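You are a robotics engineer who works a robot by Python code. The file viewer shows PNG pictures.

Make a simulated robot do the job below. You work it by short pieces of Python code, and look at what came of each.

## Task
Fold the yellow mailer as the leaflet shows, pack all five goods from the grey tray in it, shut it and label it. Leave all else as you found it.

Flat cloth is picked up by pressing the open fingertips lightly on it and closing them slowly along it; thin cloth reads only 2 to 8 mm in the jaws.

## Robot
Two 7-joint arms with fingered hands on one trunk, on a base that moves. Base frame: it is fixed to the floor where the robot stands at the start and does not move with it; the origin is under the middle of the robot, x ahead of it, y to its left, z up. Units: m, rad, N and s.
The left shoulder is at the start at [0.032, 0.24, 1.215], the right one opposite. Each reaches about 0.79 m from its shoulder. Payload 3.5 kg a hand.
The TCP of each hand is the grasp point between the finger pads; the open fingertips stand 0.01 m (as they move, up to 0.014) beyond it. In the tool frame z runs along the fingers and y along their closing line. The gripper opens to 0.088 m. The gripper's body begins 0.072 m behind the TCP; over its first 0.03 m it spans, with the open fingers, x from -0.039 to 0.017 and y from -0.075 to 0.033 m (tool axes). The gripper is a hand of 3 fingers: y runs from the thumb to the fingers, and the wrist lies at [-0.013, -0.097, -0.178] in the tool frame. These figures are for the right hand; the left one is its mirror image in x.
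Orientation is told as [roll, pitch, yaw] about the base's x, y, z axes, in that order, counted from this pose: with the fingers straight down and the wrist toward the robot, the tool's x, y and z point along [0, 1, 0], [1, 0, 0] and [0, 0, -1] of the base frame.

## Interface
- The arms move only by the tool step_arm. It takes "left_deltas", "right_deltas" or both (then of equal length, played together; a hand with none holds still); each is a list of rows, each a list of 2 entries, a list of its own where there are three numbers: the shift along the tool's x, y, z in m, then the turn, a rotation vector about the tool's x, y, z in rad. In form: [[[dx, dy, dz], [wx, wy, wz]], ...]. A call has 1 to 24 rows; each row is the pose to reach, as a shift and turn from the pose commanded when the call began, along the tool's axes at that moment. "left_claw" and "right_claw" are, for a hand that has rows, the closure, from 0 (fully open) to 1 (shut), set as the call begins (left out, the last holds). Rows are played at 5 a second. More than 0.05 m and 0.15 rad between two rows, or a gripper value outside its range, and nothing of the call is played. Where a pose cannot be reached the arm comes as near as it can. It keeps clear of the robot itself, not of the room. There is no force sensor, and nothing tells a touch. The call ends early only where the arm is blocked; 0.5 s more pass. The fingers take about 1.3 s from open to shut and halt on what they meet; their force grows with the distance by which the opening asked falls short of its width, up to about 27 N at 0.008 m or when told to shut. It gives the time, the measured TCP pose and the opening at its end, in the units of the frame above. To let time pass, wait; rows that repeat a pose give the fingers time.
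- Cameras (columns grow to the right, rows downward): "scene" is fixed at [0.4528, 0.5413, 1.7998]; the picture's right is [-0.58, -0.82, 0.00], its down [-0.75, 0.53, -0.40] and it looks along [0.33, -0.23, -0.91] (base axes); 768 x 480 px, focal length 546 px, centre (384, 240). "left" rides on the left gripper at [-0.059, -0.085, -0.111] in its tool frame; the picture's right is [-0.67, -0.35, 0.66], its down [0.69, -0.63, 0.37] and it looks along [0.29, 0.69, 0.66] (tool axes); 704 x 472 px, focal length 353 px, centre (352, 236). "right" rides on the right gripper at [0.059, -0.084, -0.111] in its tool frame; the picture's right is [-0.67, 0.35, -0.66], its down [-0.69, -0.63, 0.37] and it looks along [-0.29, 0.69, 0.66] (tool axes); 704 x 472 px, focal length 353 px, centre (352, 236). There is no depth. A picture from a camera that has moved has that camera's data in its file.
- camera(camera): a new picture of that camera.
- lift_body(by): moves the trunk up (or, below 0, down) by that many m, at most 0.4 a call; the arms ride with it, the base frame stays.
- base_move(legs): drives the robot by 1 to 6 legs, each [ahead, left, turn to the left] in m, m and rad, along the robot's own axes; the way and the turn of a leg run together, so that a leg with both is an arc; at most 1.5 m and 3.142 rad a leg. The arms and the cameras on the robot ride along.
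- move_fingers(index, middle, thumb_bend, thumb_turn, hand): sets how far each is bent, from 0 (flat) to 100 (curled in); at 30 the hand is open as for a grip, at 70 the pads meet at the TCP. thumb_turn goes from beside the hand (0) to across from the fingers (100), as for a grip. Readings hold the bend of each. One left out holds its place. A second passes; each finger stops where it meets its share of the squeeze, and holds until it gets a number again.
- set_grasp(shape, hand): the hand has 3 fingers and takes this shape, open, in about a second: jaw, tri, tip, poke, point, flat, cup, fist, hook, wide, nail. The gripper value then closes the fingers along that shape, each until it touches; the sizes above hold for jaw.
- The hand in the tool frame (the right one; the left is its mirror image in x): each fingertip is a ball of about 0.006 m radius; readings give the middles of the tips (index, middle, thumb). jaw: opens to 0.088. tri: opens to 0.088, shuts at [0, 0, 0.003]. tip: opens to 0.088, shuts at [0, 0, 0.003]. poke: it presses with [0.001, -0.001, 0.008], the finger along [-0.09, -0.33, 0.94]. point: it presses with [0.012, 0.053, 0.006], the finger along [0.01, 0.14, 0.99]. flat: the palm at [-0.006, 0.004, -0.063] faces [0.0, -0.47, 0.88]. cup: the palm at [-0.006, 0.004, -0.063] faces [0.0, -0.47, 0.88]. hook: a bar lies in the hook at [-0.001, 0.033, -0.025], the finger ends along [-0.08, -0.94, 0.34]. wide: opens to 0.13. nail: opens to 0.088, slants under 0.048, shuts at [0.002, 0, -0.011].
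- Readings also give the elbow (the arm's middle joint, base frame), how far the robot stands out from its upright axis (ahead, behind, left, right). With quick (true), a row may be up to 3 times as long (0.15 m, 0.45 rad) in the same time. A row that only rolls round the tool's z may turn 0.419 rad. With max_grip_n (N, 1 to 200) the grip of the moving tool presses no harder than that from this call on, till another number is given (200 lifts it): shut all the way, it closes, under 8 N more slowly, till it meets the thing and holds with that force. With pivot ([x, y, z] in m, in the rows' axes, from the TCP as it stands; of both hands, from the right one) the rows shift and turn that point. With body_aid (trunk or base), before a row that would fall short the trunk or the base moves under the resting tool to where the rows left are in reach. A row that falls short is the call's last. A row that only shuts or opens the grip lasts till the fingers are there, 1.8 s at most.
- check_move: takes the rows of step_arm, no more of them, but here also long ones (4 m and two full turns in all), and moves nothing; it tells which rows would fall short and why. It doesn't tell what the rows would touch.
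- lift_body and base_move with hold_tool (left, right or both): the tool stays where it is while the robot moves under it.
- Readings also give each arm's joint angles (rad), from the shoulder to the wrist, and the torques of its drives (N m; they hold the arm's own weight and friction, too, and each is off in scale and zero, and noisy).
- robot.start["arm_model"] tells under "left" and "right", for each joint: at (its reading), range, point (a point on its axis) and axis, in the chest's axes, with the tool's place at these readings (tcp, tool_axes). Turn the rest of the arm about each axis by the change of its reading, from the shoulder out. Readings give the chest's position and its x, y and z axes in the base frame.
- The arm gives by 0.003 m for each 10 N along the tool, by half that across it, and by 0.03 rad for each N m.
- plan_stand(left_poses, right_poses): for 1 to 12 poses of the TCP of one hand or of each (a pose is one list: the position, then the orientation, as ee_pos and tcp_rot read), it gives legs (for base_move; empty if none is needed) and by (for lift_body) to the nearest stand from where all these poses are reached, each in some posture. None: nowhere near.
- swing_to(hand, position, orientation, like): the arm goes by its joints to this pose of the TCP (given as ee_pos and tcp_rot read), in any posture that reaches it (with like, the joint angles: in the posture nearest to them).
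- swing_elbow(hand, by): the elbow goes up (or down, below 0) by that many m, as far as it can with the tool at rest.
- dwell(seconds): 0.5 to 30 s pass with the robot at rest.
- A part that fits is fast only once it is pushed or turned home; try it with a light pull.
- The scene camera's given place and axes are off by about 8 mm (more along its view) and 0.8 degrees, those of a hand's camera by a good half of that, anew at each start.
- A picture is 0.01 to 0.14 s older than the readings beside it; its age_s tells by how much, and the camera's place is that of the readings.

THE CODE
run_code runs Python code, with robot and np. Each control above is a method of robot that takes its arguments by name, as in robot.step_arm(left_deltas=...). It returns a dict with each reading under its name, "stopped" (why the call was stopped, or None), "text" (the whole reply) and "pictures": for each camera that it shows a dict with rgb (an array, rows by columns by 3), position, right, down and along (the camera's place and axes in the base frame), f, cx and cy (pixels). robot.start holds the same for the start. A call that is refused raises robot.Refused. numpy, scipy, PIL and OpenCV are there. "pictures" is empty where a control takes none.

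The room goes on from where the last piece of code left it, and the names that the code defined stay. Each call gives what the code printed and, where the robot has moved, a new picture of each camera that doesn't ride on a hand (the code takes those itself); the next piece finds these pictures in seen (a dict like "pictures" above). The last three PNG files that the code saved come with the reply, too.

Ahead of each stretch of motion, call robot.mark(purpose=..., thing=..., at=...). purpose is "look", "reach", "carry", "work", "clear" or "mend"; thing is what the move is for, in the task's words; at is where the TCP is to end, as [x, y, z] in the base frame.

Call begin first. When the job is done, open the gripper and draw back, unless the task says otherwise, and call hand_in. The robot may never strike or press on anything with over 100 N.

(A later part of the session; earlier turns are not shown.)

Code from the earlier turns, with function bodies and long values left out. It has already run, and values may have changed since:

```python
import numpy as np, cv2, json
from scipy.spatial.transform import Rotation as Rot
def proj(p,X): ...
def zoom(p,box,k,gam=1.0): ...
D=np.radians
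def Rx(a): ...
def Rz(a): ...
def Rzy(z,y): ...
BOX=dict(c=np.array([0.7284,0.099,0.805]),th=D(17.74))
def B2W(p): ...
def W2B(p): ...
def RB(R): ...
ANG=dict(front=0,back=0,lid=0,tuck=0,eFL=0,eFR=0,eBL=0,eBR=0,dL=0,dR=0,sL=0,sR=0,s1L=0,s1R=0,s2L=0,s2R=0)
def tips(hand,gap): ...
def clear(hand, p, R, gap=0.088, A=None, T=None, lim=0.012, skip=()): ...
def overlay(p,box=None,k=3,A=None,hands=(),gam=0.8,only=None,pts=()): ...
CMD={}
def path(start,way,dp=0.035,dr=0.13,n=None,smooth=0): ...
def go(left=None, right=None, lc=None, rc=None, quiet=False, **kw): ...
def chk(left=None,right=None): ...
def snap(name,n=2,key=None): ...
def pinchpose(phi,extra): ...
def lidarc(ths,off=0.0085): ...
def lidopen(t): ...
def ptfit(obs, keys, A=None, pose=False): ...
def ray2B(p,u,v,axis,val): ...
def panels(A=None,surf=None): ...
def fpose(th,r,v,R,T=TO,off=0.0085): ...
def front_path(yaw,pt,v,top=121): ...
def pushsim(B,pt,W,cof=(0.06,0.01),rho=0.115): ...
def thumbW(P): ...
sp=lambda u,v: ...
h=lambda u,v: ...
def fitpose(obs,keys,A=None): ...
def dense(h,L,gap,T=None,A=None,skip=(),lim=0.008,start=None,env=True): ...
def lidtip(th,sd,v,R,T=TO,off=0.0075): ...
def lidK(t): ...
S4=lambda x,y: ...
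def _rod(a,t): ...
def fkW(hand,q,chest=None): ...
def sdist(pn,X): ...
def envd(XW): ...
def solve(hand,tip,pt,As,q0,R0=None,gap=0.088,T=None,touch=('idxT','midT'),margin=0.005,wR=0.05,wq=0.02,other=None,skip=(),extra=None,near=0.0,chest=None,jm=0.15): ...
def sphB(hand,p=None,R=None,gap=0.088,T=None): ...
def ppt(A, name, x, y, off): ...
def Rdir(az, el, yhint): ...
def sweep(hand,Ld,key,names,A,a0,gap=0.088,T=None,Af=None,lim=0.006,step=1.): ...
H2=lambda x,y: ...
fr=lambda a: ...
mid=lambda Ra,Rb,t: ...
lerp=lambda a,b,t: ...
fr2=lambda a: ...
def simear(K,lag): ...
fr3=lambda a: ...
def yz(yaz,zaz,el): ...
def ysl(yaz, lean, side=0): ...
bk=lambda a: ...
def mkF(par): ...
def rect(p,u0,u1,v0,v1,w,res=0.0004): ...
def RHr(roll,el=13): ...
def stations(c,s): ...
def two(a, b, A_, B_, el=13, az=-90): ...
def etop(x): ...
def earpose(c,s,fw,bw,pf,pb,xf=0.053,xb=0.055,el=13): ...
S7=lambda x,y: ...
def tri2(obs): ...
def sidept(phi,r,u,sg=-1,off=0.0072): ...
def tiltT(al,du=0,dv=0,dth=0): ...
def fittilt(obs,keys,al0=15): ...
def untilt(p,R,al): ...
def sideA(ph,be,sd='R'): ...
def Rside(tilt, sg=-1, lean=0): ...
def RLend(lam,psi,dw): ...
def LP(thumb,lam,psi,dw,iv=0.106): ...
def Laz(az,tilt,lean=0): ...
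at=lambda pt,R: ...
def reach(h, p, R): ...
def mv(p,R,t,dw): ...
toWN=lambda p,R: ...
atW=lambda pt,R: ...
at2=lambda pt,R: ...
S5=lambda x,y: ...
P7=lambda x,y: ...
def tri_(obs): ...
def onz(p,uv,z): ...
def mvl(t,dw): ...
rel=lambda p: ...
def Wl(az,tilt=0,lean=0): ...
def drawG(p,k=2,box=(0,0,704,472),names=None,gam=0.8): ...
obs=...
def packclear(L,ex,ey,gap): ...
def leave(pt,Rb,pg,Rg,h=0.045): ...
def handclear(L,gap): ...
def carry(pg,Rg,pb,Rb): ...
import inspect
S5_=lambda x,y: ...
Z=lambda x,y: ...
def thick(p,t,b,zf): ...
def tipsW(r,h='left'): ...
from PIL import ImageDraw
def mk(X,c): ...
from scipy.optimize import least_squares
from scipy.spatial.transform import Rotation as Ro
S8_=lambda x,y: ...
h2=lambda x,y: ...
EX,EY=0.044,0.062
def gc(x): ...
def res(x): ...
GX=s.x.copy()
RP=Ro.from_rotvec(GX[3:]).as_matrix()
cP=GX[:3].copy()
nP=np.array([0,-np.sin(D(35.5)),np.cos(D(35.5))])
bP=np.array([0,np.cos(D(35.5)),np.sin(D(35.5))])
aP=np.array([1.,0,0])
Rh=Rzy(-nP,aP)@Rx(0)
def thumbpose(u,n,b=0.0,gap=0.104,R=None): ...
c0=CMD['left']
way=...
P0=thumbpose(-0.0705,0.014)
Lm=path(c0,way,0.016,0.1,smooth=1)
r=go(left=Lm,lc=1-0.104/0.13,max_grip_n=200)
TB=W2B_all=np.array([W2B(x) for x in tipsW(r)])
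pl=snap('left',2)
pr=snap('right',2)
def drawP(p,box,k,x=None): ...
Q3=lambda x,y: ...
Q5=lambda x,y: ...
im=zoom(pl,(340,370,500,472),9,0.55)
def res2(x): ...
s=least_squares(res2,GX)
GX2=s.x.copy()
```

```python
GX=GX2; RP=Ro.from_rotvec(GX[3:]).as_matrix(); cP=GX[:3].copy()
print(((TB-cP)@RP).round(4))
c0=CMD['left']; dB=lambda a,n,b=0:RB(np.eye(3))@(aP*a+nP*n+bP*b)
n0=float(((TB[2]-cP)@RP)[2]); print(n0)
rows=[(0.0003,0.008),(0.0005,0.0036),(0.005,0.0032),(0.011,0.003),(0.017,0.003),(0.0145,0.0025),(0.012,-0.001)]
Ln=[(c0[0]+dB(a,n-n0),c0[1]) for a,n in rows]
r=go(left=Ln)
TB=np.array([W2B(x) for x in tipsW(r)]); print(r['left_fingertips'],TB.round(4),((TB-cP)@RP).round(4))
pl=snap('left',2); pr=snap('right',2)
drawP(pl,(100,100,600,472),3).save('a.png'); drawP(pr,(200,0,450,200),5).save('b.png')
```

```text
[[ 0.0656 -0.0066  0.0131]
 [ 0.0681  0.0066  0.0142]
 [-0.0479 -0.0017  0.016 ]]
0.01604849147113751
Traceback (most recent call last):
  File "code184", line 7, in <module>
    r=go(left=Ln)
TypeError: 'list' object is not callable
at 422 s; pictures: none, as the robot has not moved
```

```python
import os,re,glob
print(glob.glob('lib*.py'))
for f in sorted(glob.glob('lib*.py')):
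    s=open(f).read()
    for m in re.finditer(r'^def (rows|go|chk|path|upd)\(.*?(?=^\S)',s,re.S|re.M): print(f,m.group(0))
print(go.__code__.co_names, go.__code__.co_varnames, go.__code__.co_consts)
import dis; dis.dis(go)
```

```text
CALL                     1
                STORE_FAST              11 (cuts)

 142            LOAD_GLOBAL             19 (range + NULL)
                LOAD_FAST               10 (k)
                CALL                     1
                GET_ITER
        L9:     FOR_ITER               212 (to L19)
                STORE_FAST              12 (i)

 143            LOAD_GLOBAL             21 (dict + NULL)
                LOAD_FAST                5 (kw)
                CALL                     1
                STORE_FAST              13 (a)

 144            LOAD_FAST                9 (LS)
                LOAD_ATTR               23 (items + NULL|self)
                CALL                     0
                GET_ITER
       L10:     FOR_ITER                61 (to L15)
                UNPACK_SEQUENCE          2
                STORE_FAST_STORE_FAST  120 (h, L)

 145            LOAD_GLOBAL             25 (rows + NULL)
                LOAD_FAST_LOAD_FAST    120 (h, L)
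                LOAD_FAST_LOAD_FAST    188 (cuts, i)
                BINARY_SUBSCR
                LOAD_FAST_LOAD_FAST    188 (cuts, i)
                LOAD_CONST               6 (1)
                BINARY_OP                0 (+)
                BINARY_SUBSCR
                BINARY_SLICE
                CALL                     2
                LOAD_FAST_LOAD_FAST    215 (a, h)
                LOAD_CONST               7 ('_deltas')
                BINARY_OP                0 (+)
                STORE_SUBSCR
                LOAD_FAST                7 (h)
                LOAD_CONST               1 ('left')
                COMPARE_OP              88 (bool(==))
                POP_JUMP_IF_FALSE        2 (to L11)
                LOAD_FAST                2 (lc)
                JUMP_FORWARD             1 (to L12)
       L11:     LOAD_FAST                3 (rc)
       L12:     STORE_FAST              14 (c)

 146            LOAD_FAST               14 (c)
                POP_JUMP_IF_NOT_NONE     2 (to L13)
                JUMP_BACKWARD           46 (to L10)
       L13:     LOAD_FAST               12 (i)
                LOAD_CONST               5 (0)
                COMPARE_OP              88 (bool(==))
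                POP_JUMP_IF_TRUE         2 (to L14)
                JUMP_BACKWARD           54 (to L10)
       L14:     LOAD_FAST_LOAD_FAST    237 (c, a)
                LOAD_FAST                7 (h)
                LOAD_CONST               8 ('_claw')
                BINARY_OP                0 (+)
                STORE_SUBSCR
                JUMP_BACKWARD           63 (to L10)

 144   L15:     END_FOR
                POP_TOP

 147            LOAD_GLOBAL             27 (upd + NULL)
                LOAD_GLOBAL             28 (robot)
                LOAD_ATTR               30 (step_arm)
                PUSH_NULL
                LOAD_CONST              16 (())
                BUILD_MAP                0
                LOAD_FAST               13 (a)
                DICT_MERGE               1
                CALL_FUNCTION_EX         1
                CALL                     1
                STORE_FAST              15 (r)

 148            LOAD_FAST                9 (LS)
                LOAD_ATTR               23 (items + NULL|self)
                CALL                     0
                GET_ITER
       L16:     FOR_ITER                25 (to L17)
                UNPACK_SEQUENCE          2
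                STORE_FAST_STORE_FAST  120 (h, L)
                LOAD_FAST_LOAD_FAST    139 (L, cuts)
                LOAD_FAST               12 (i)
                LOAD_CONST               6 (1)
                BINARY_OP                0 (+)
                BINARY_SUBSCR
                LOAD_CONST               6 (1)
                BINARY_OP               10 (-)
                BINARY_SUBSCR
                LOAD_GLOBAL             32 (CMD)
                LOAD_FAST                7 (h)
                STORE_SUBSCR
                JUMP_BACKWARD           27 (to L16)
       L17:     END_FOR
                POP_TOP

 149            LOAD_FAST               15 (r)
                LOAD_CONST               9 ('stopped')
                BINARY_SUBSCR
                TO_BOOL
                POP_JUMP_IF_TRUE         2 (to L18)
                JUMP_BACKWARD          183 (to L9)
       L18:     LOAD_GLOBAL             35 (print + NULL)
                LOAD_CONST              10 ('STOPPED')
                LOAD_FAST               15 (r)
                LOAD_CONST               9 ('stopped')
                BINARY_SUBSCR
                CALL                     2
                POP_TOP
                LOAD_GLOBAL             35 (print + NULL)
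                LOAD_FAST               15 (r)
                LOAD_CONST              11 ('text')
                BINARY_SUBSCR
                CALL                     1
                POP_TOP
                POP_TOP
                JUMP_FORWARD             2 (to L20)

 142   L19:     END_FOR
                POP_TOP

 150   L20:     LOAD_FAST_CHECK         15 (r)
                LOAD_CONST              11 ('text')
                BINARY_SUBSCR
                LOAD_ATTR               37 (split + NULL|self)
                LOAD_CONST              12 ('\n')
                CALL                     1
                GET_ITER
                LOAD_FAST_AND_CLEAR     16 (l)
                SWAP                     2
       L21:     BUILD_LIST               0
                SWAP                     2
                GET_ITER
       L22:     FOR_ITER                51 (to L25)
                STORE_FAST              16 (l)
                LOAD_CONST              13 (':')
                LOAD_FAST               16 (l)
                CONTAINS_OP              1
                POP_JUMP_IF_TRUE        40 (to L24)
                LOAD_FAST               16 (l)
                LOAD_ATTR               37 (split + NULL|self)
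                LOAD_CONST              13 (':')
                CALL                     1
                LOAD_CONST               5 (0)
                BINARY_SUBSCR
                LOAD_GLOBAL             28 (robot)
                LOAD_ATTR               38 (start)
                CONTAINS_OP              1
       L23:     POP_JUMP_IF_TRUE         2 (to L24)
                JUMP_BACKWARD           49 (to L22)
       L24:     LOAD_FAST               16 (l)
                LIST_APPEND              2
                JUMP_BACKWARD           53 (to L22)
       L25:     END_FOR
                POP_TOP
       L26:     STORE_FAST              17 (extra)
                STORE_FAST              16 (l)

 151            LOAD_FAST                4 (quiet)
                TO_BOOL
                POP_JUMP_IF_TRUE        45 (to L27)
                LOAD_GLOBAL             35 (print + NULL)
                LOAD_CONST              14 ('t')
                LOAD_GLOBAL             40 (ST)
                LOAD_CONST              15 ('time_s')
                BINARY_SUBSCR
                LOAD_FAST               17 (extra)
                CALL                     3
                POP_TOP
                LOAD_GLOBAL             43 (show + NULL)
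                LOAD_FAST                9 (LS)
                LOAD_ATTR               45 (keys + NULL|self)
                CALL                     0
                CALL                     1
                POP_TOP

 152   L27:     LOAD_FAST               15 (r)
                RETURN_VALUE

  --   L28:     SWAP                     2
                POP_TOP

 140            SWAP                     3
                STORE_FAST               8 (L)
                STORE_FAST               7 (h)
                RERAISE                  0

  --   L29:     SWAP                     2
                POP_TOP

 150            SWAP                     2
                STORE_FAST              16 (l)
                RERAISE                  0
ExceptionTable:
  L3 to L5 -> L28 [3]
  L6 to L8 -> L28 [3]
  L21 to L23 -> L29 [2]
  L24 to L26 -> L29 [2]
at 422 s; pictures: none, as the robot has not moved
```

```python
def rows(h,L):
    p0,R0=CMD[h]; return [[(R0.T@(p-p0)).tolist(),Rot.from_matrix(R0.T@R).as_rotvec().tolist()] for p,R in L]
import types
defs=set()
for f_ in glob.glob('lib*.py'): defs|=set(re.findall(r'^def (\w+)',open(f_).read(),re.M))
print([n for n in defs if not callable(globals().get(n))])
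KEEP={n:v for n,v in globals().items() if isinstance(v,types.FunctionType)}
print(sorted(KEEP))
r=go(left=Ln)
TB=np.array([W2B(x) for x in tipsW(r)]); print(r['left_fingertips'],TB.round(4),((TB-cP)@RP).round(4))
pl=snap('left',2); pr=snap('right',2)
drawP(pl,(100,100,600,472),3).save('a.png'); drawP(pr,(200,0,450,200),5).save('b.png')
```

```text
[]
['B2W', 'BA', 'H2', 'HM', 'LP', 'Laz', 'N2W', 'P7', 'Q3', 'Q5', 'R2rpy', 'RB', 'RHr', 'RLend', 'Rdir', 'Rside', 'Rx', 'Ry', 'Rz', 'Rzy', 'S4', 'S5', 'S5_', 'S7', 'S8_', 'W2B', 'W2N', 'Wl', 'Z', '_p0', '_rod', '_tips', 'add', 'addS', 'at', 'at2', 'atW', 'at_tip', 'bk', 'cal', 'camtcp', 'carry', 'chest_at', 'chk', 'clear', 'cmdB', 'dB', 'dense', 'drawG', 'drawP', 'earpose', 'edgefit', 'env_clear', 'envd', 'etop', 'ex', 'fitpose', 'fittilt', 'fk', 'fkW', 'fn', 'follow', 'force', 'fpose', 'fr', 'fr2', 'fr3', 'front_path', 'frontpose', 'gc', 'go', 'h', 'h2', 'hand_sph', 'handclear', 'handhand', 'ik', 'iktest', 'jac', 'l2', 'least_squares', 'leave', 'lerp', 'lidK', 'lidarc', 'lidopen', 'lidpose', 'lidtip', 'map_coordinates', 'meas', 'measB', 'mid', 'mind', 'mk', 'mkF', 'mv', 'mvl', 'onz', 'ori', 'overlay', 'packclear', 'panels', 'path', 'pdist', 'pinchR', 'pinchpose', 'plan', 'planF', 'ppt', 'proj', 'ptfit', 'pushsim', 'r2', 'ray', 'ray2B', 'reach', 'rect', 'rel', 'res', 'res2', 'rows', 'rpy2R', 'sb', 'sc', 'scoop', 'sdist', 'show', 'side', 'sideA', 'sidept', 'simear', 'slide', 'slide2', 'sm', 'snap', 'solve', 'sp', 'sphB', 'stations', 'sweep', 'sync', 'thick', 'thumbW', 'thumbpose', 'tiltT', 'tips', 'tipsB', 'tipsW', 'toW', 'toWN', 'toolpt', 'tri', 'tri2', 'tri_', 'truecmd', 'two', 'unit', 'untilt', 'upd', 'yellow', 'ysl', 'yz', 'zoom']
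t 424.5 ["left joints allow a turn about the tool's z of: [2.618, -0.698]"]
left B [-0.0014  0.0671  0.0507] err mm [-1.  -1.2  1.2] deg [-0.1  0.3  0.2] gap 0.0997 bend [25.0, 25.0, 1.0, 99.0] q [ 1.64  0.46 -1.58  1.81  1.78 -2.45  2.43]
[[-0.0053, 0.0544, -0.0002], [0.0085, 0.0576, -0.0016], [-0.0004, -0.0584, -0.0027]] [[ 0.0529  0.0629  0.0475]
 [ 0.0562  0.0733  0.0566]
 [-0.0598  0.065   0.053 ]] [[ 0.0757 -0.0071 -0.0046]
 [ 0.079   0.0067 -0.0033]
 [-0.037  -0.0017 -0.0012]]
at 424 s; pictures: scene, a.png, b.png
```

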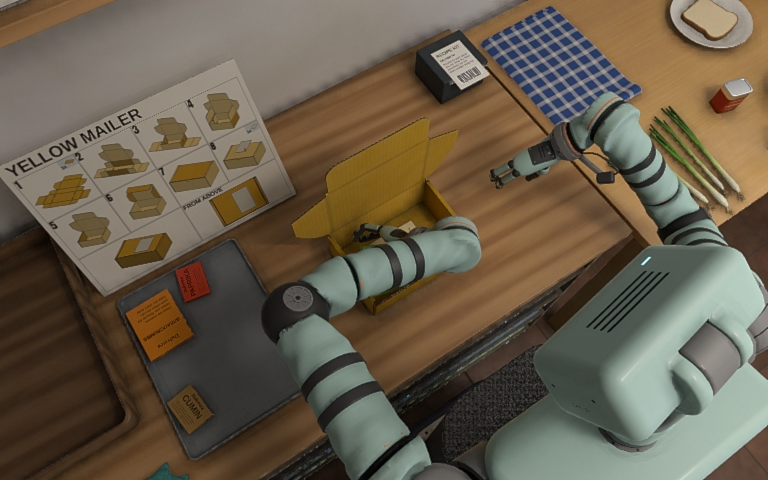

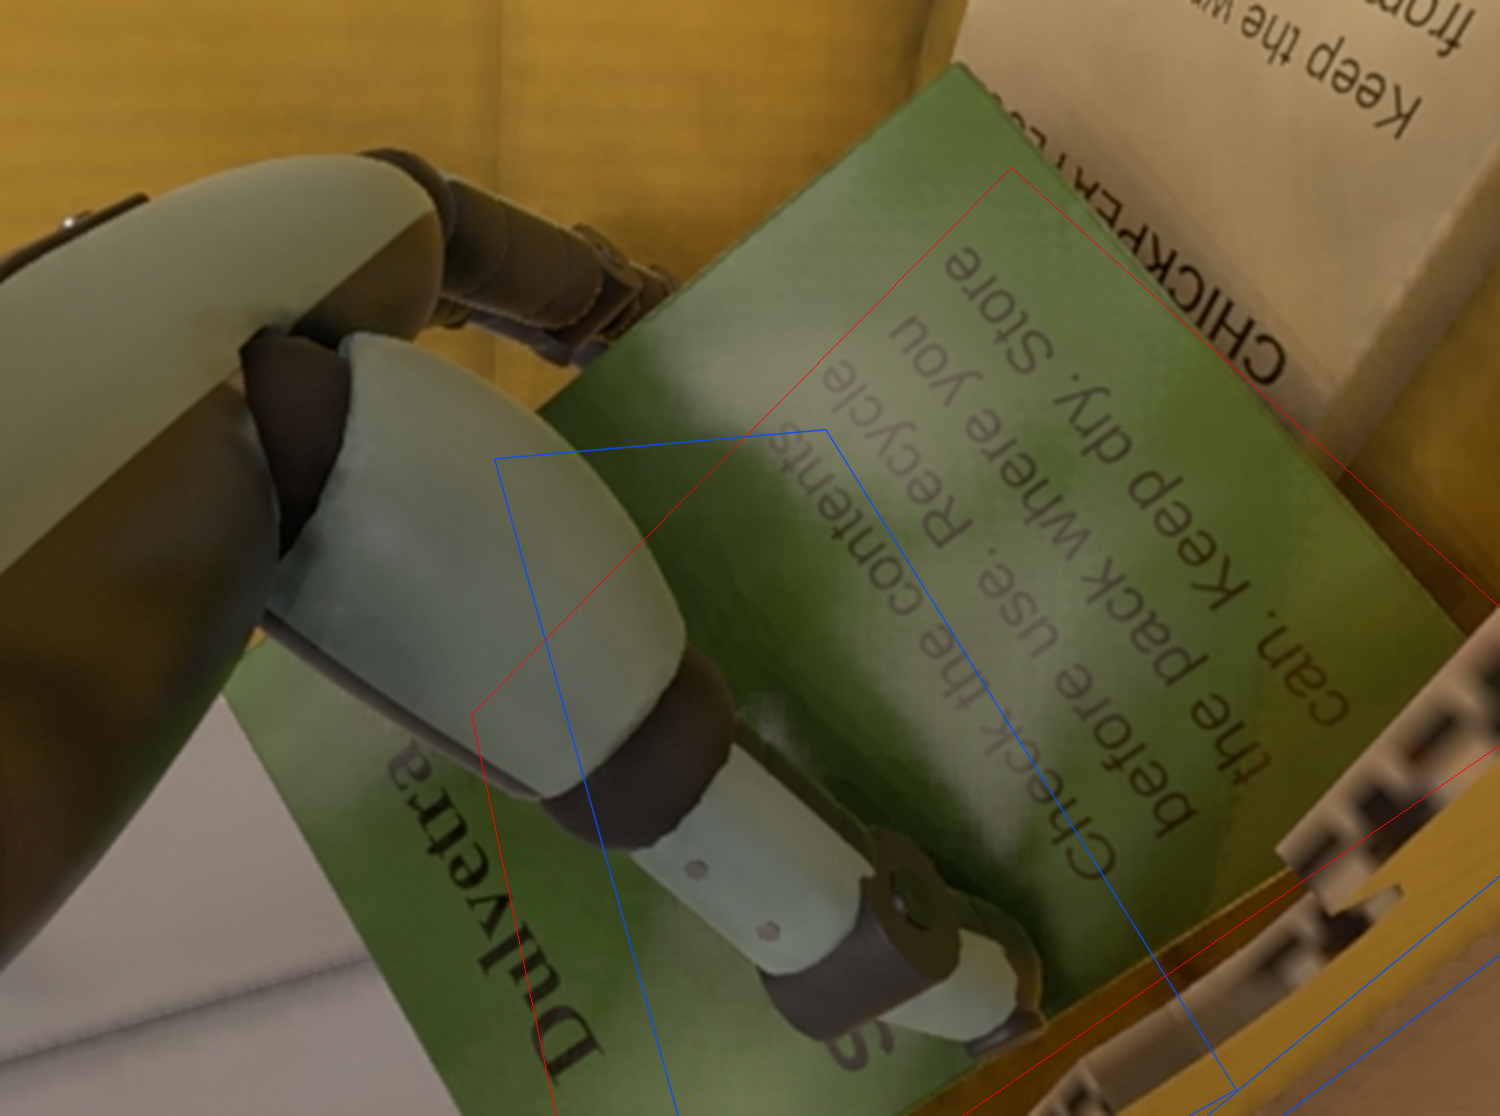

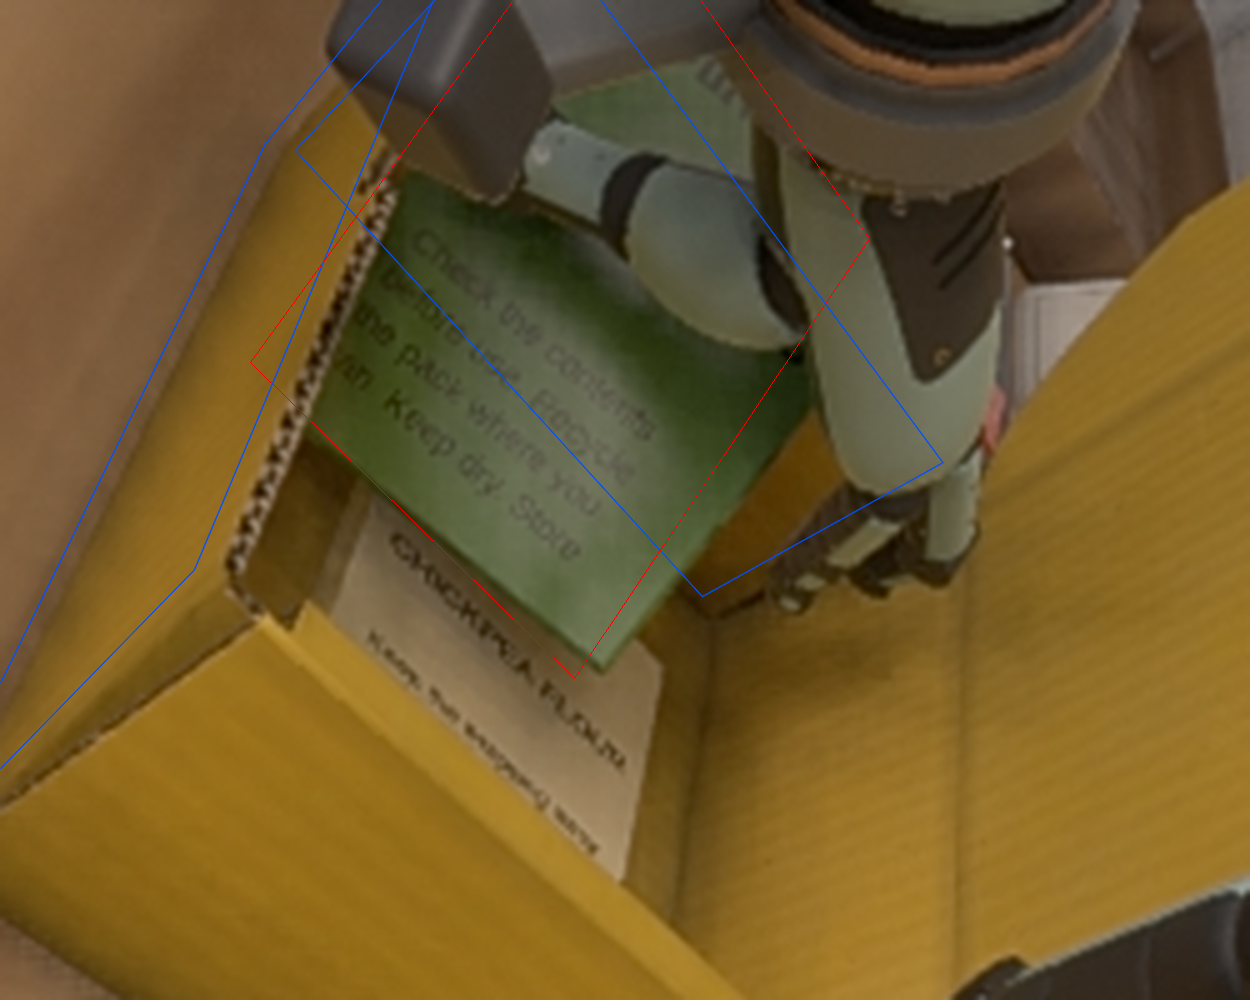

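```python
def fitG(pts,lines,x0):
    def f(x):
        C=[B2W(c) for c in gc(x)]; o=[]
        for p,i,q in pts: o+=list(proj(p,C[i])-q)
        for p,i,j,q in lines:
            a,b=proj(p,C[i]),proj(p,C[j]); t=(b-a)/np.linalg.norm(b-a); o.append(t[0]*(q-a)[1]-t[1]*(q-a)[0])
        return np.array(o)
    s=least_squares(f,x0); print(np.round(s.fun,1)); print(np.round(gc(s.x),4), np.degrees(s.x[3:])); return s.x
GX3=fitG([(pl,1,Q3(957,63)),(pr,1,Q5(603,661))],[(pl,0,1,Q3(540,408)),(pl,0,1,Q3(247,650)),(pl,0,3,Q3(228,700)),(pl,0,3,Q3(460,1112)),(pl,1,2,Q3(1465,637)),(pl,2,3,Q3(1275,873)),(pl,2,3,Q3(905,1110)),(pr,1,2,Q5(318,423)),(pr,0,1,Q5(806,392))],GX)
RP3=Ro.from_rotvec(GX3[3:]).as_matrix(); print(((TB-GX3[:3])@RP3).round(4))
ps=snap('scene',3)
overlay(ps,(280,110,500,330),5).save('a.png'); overlay(pr,(100,0,704,300),2.5).save('b.png')
print(BOX,ANG)
```

```text
[ 0.6 -1.3  0.3  0.7 -0.5 -1.5 -0.3 -0.6 -1.   0.3 -0.5  1.4  1.9]
[[ 0.013   0.0849  0.1263]
 [ 0.0126 -0.003   0.0389]
 [-0.0622  0.0297  0.0063]
 [-0.0618  0.1177  0.0937]] [ 43.5787 -30.0053 -12.5761]
[[ 0.0569 -0.0091 -0.0554]
 [ 0.0591  0.0048 -0.0579]
 [-0.0377 -0.0041  0.0059]]
{'c': array([0.7653, 0.2729, 0.8034]), 'th': np.float64(-0.046098312106502295)} {'front': 84.7, 'back': 86.8, 'lid': 3.5, 'tuck': 0.0, 'eFL': 90, 'eFR': 90, 'eBL': 90, 'eBR': 90, 'dL': 0.0, 'dR': -5.1, 'sL': 88, 'sR': 88, 's1L': 92, 's1R': 92, 's2L': 90, 's2R': 90}
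at 424 s; pictures: a.png, b.png
```

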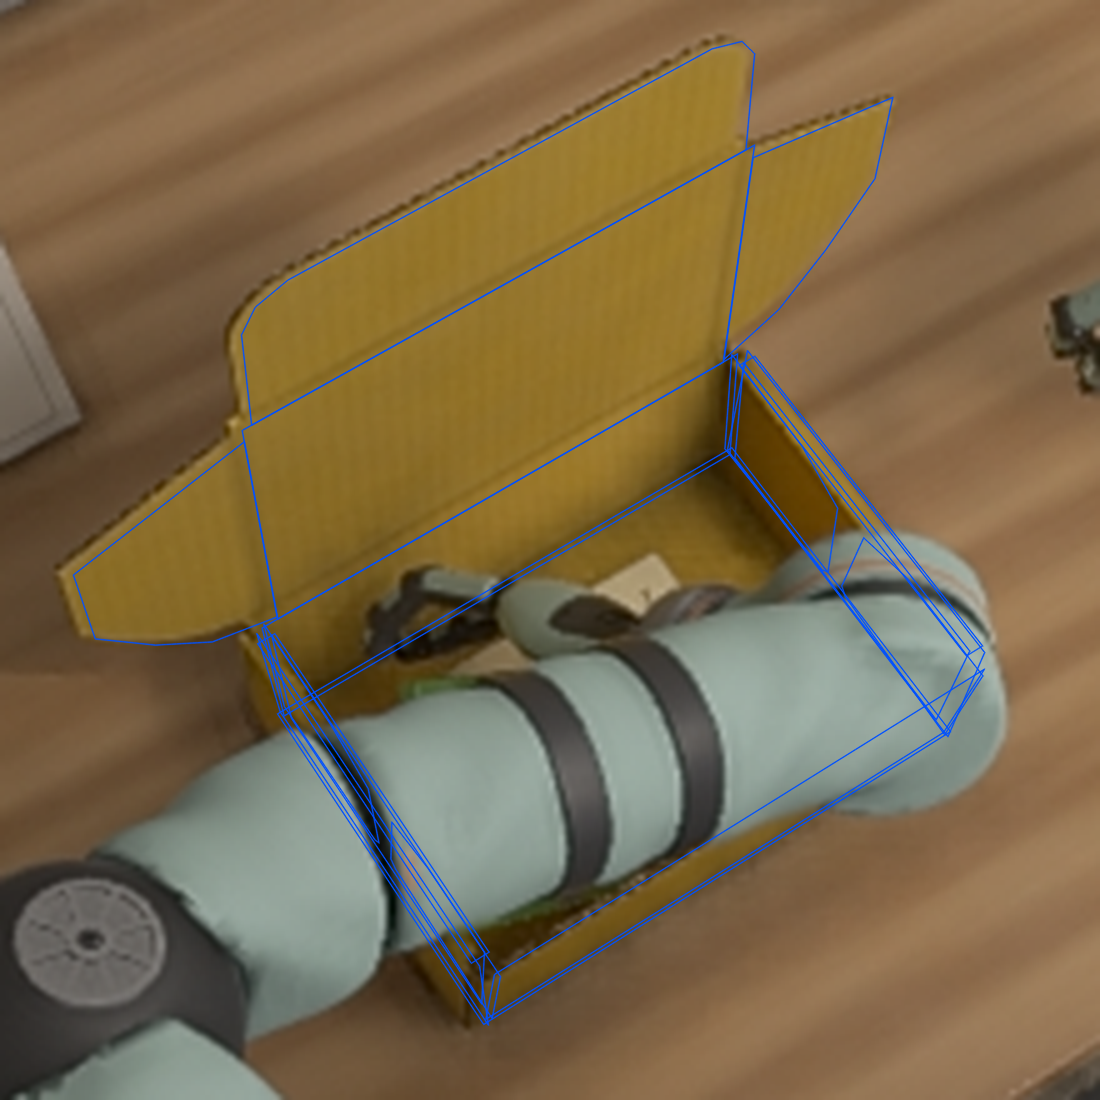

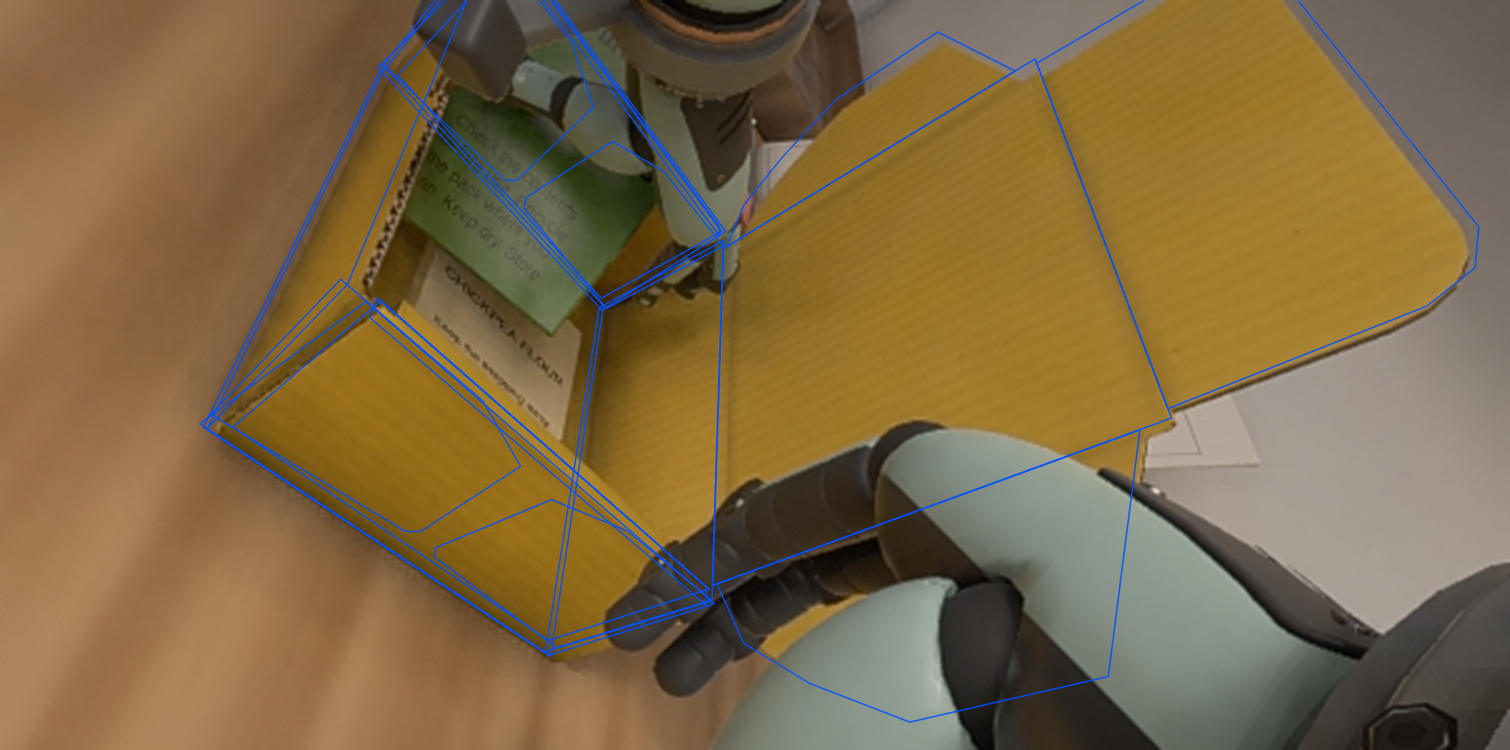

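```python
c0=CMD['left']
Ln=[(c0[0]+dB(a,n),c0[1]) for a,n in [(0.004,0.0005),(0.008,0.0015),(0.012,0.003),(0.0135,0.007),(0.012,0.012),(0.008,0.018)]]
r=go(left=Ln)
TB=np.array([W2B(x) for x in tipsW(r)]); print(r['left_fingertips'],TB.round(4))
pl=snap('left',2); pr=snap('right',2)
drawP(pl,(100,100,600,472),3).save('a.png'); drawP(pr,(200,0,450,200),5).save('b.png')
```

```text
t 426.1 ["left joints allow a turn about the tool's z of: [2.618, -0.698]"]
left B [0.0057 0.0565 0.0667] err mm [-1.9 -1.3  2.5] deg [-0.2  0.2  0. ] gap 0.0965 bend [25.0, 25.0, 8.0, 98.0] q [ 1.68  0.45 -1.56  1.77  1.81 -2.45  2.4 ]
[[-0.0053, 0.0544, -0.0002], [0.0085, 0.0576, -0.0016], [0.0, -0.0573, -0.0022]] [[ 0.0601  0.0521  0.0636]
 [ 0.0633  0.0625  0.0727]
 [-0.0516  0.0552  0.0687]]
at 429 s; pictures: scene, a.png, b.png
```

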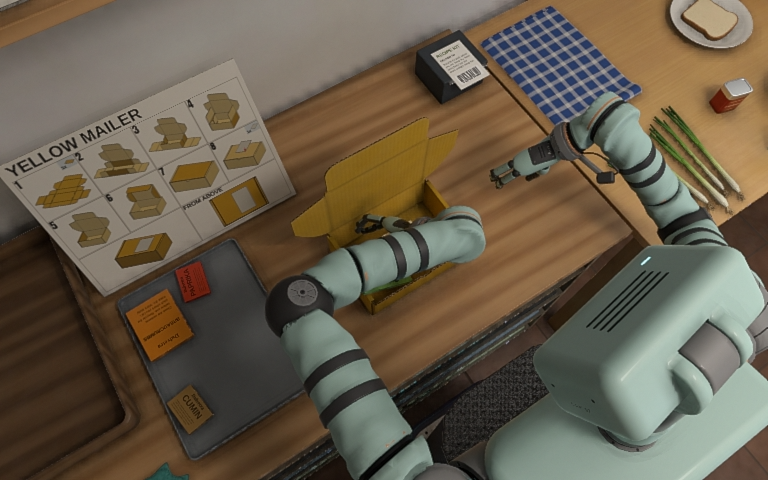

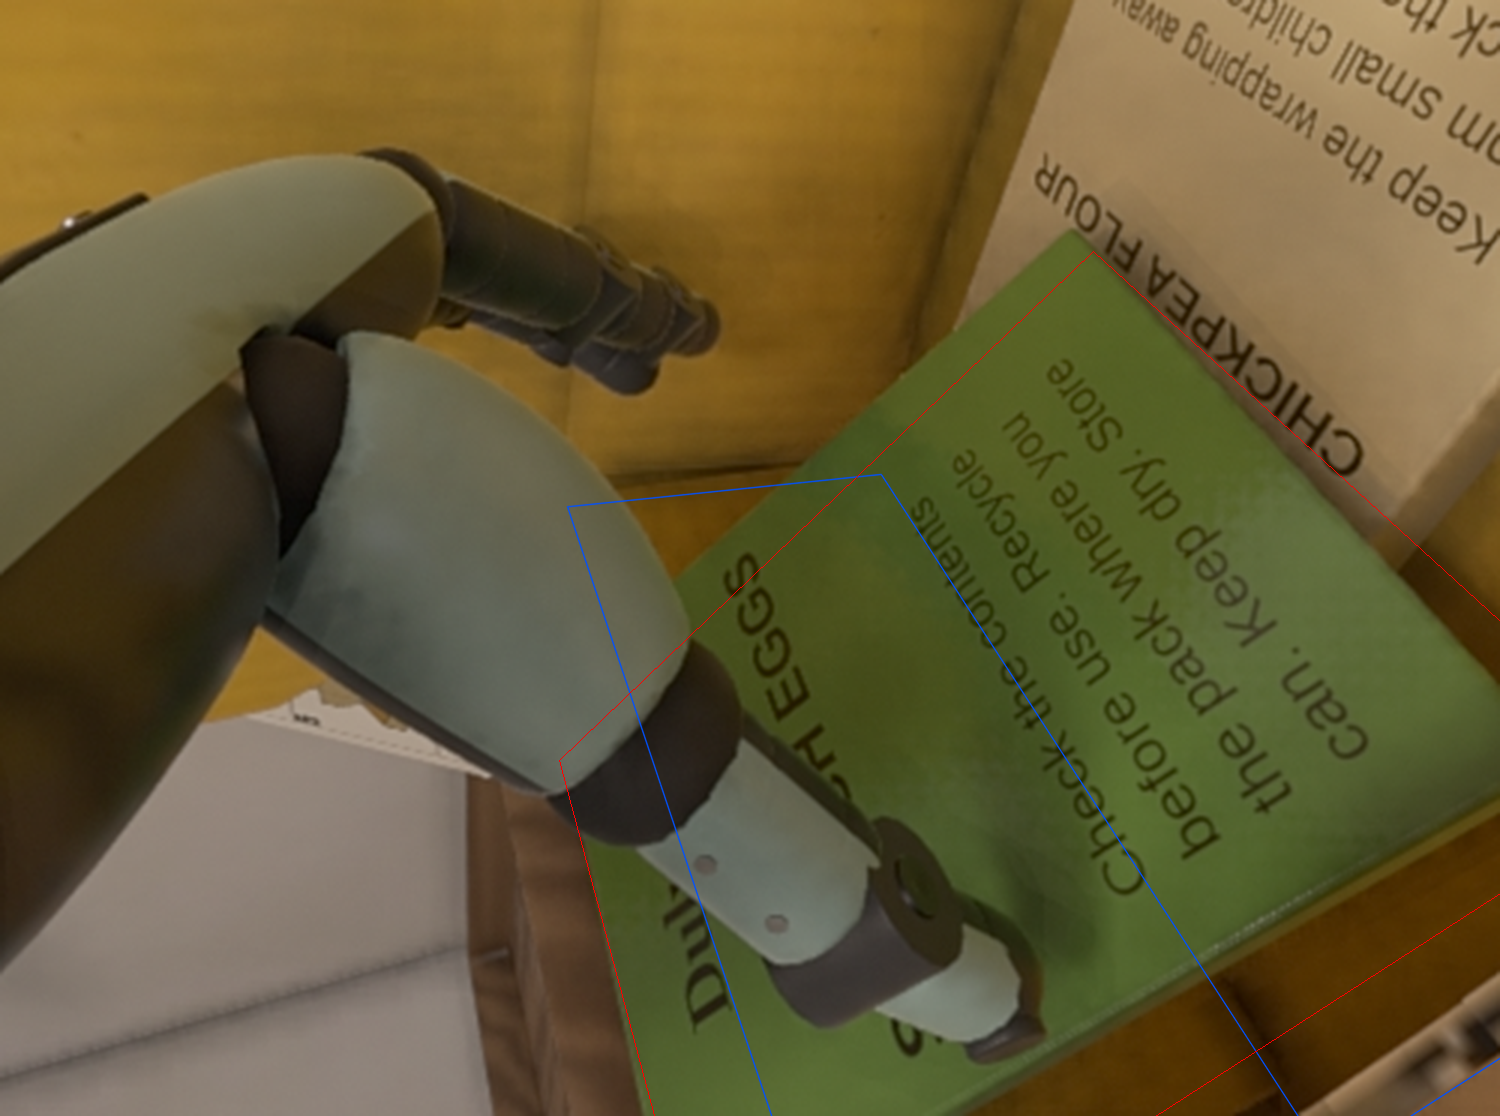

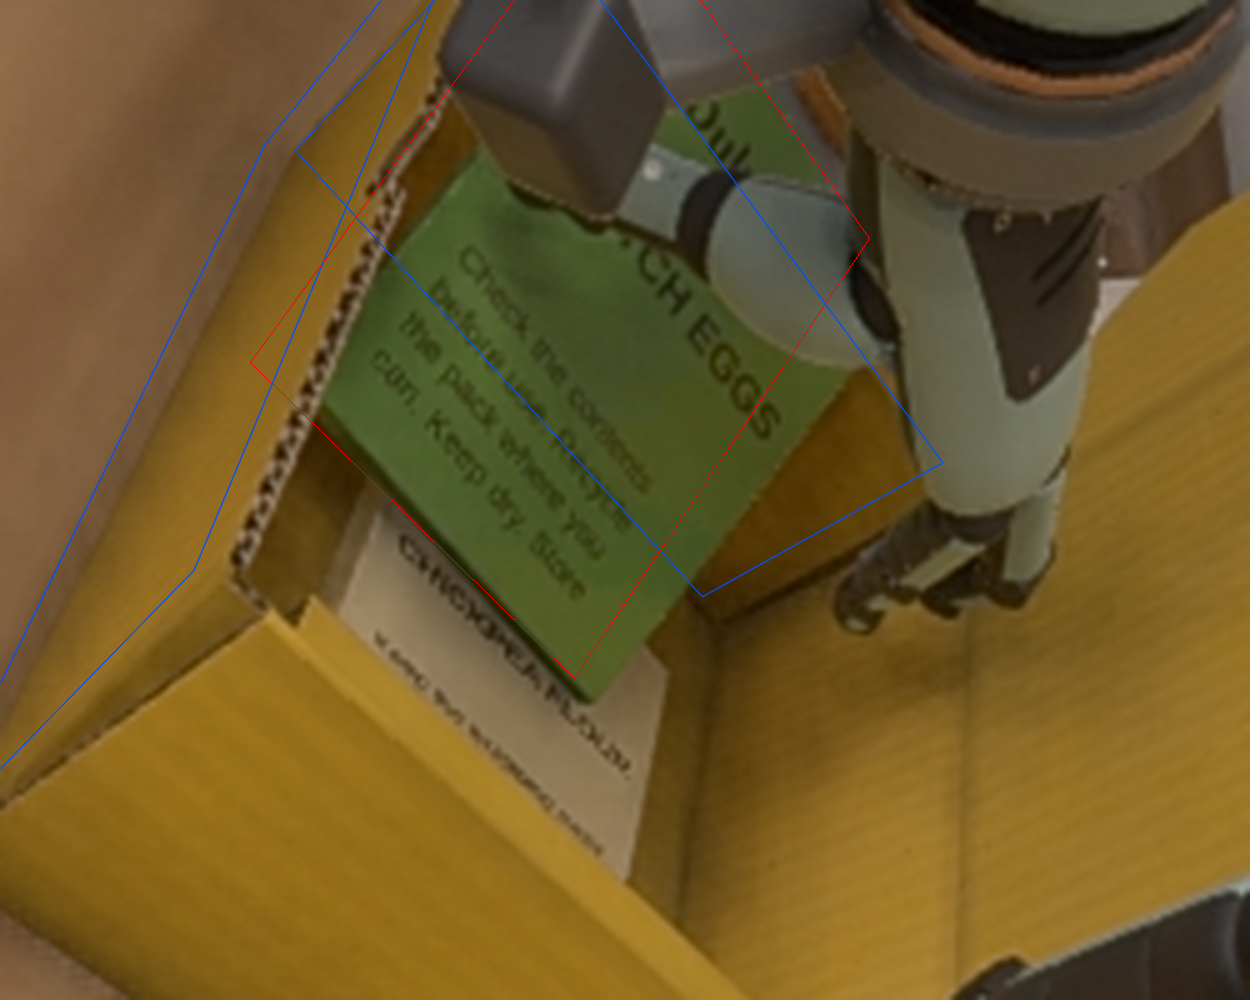

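```python
GX4=fitG([(pl,1,Q3(1071,230)),(pr,1,Q5(590,694))],[(pl,0,1,Q3(672,582)),(pl,0,3,Q3(585,875)),(pl,0,3,Q3(642,1112)),(pl,1,2,Q3(1497,680)),(pl,2,3,Q3(1495,787)),(pl,2,3,Q3(1110,1007)),(pl,2,3,Q3(920,1110)),(pr,1,2,Q5(326,402)),(pr,0,1,Q5(845,375)),(pr,2,3,Q5(478,152)),(pr,2,3,Q5(395,255))],GX)
RP4=Ro.from_rotvec(GX4[3:]).as_matrix(); print(((TB-GX4[:3])@RP4).round(4))
ps=snap('scene',3)
zoom(ps,(280,110,500,330),5,0.7).save('a.png'); zoom(pl,(0,0,704,472),2,0.7).save('b.png'); zoom(pr,(100,0,704,300),2.5,0.7).save('c.png')
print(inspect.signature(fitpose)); print(obs[:3] if isinstance(obs,list) else None) if False else None
print({k:np.round(v[-1],4).tolist() if isinstance(v,(tuple,list)) else type(v) for k,v in panels().items()})
```

```text
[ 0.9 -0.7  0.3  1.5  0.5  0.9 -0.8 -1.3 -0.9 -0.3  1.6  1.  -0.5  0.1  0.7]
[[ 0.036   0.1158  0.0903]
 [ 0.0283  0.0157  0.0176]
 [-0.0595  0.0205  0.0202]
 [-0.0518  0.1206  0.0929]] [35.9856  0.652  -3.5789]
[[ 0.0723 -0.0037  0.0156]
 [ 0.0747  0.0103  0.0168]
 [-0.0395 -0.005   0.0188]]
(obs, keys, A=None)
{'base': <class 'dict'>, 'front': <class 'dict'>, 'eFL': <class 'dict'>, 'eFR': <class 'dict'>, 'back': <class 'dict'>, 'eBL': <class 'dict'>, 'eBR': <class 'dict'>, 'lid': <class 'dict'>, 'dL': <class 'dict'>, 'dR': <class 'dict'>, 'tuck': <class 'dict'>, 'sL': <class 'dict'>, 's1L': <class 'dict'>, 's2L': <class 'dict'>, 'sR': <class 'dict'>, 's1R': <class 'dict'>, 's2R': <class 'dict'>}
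at 433 s; pictures: a.png, b.png, c.png
```

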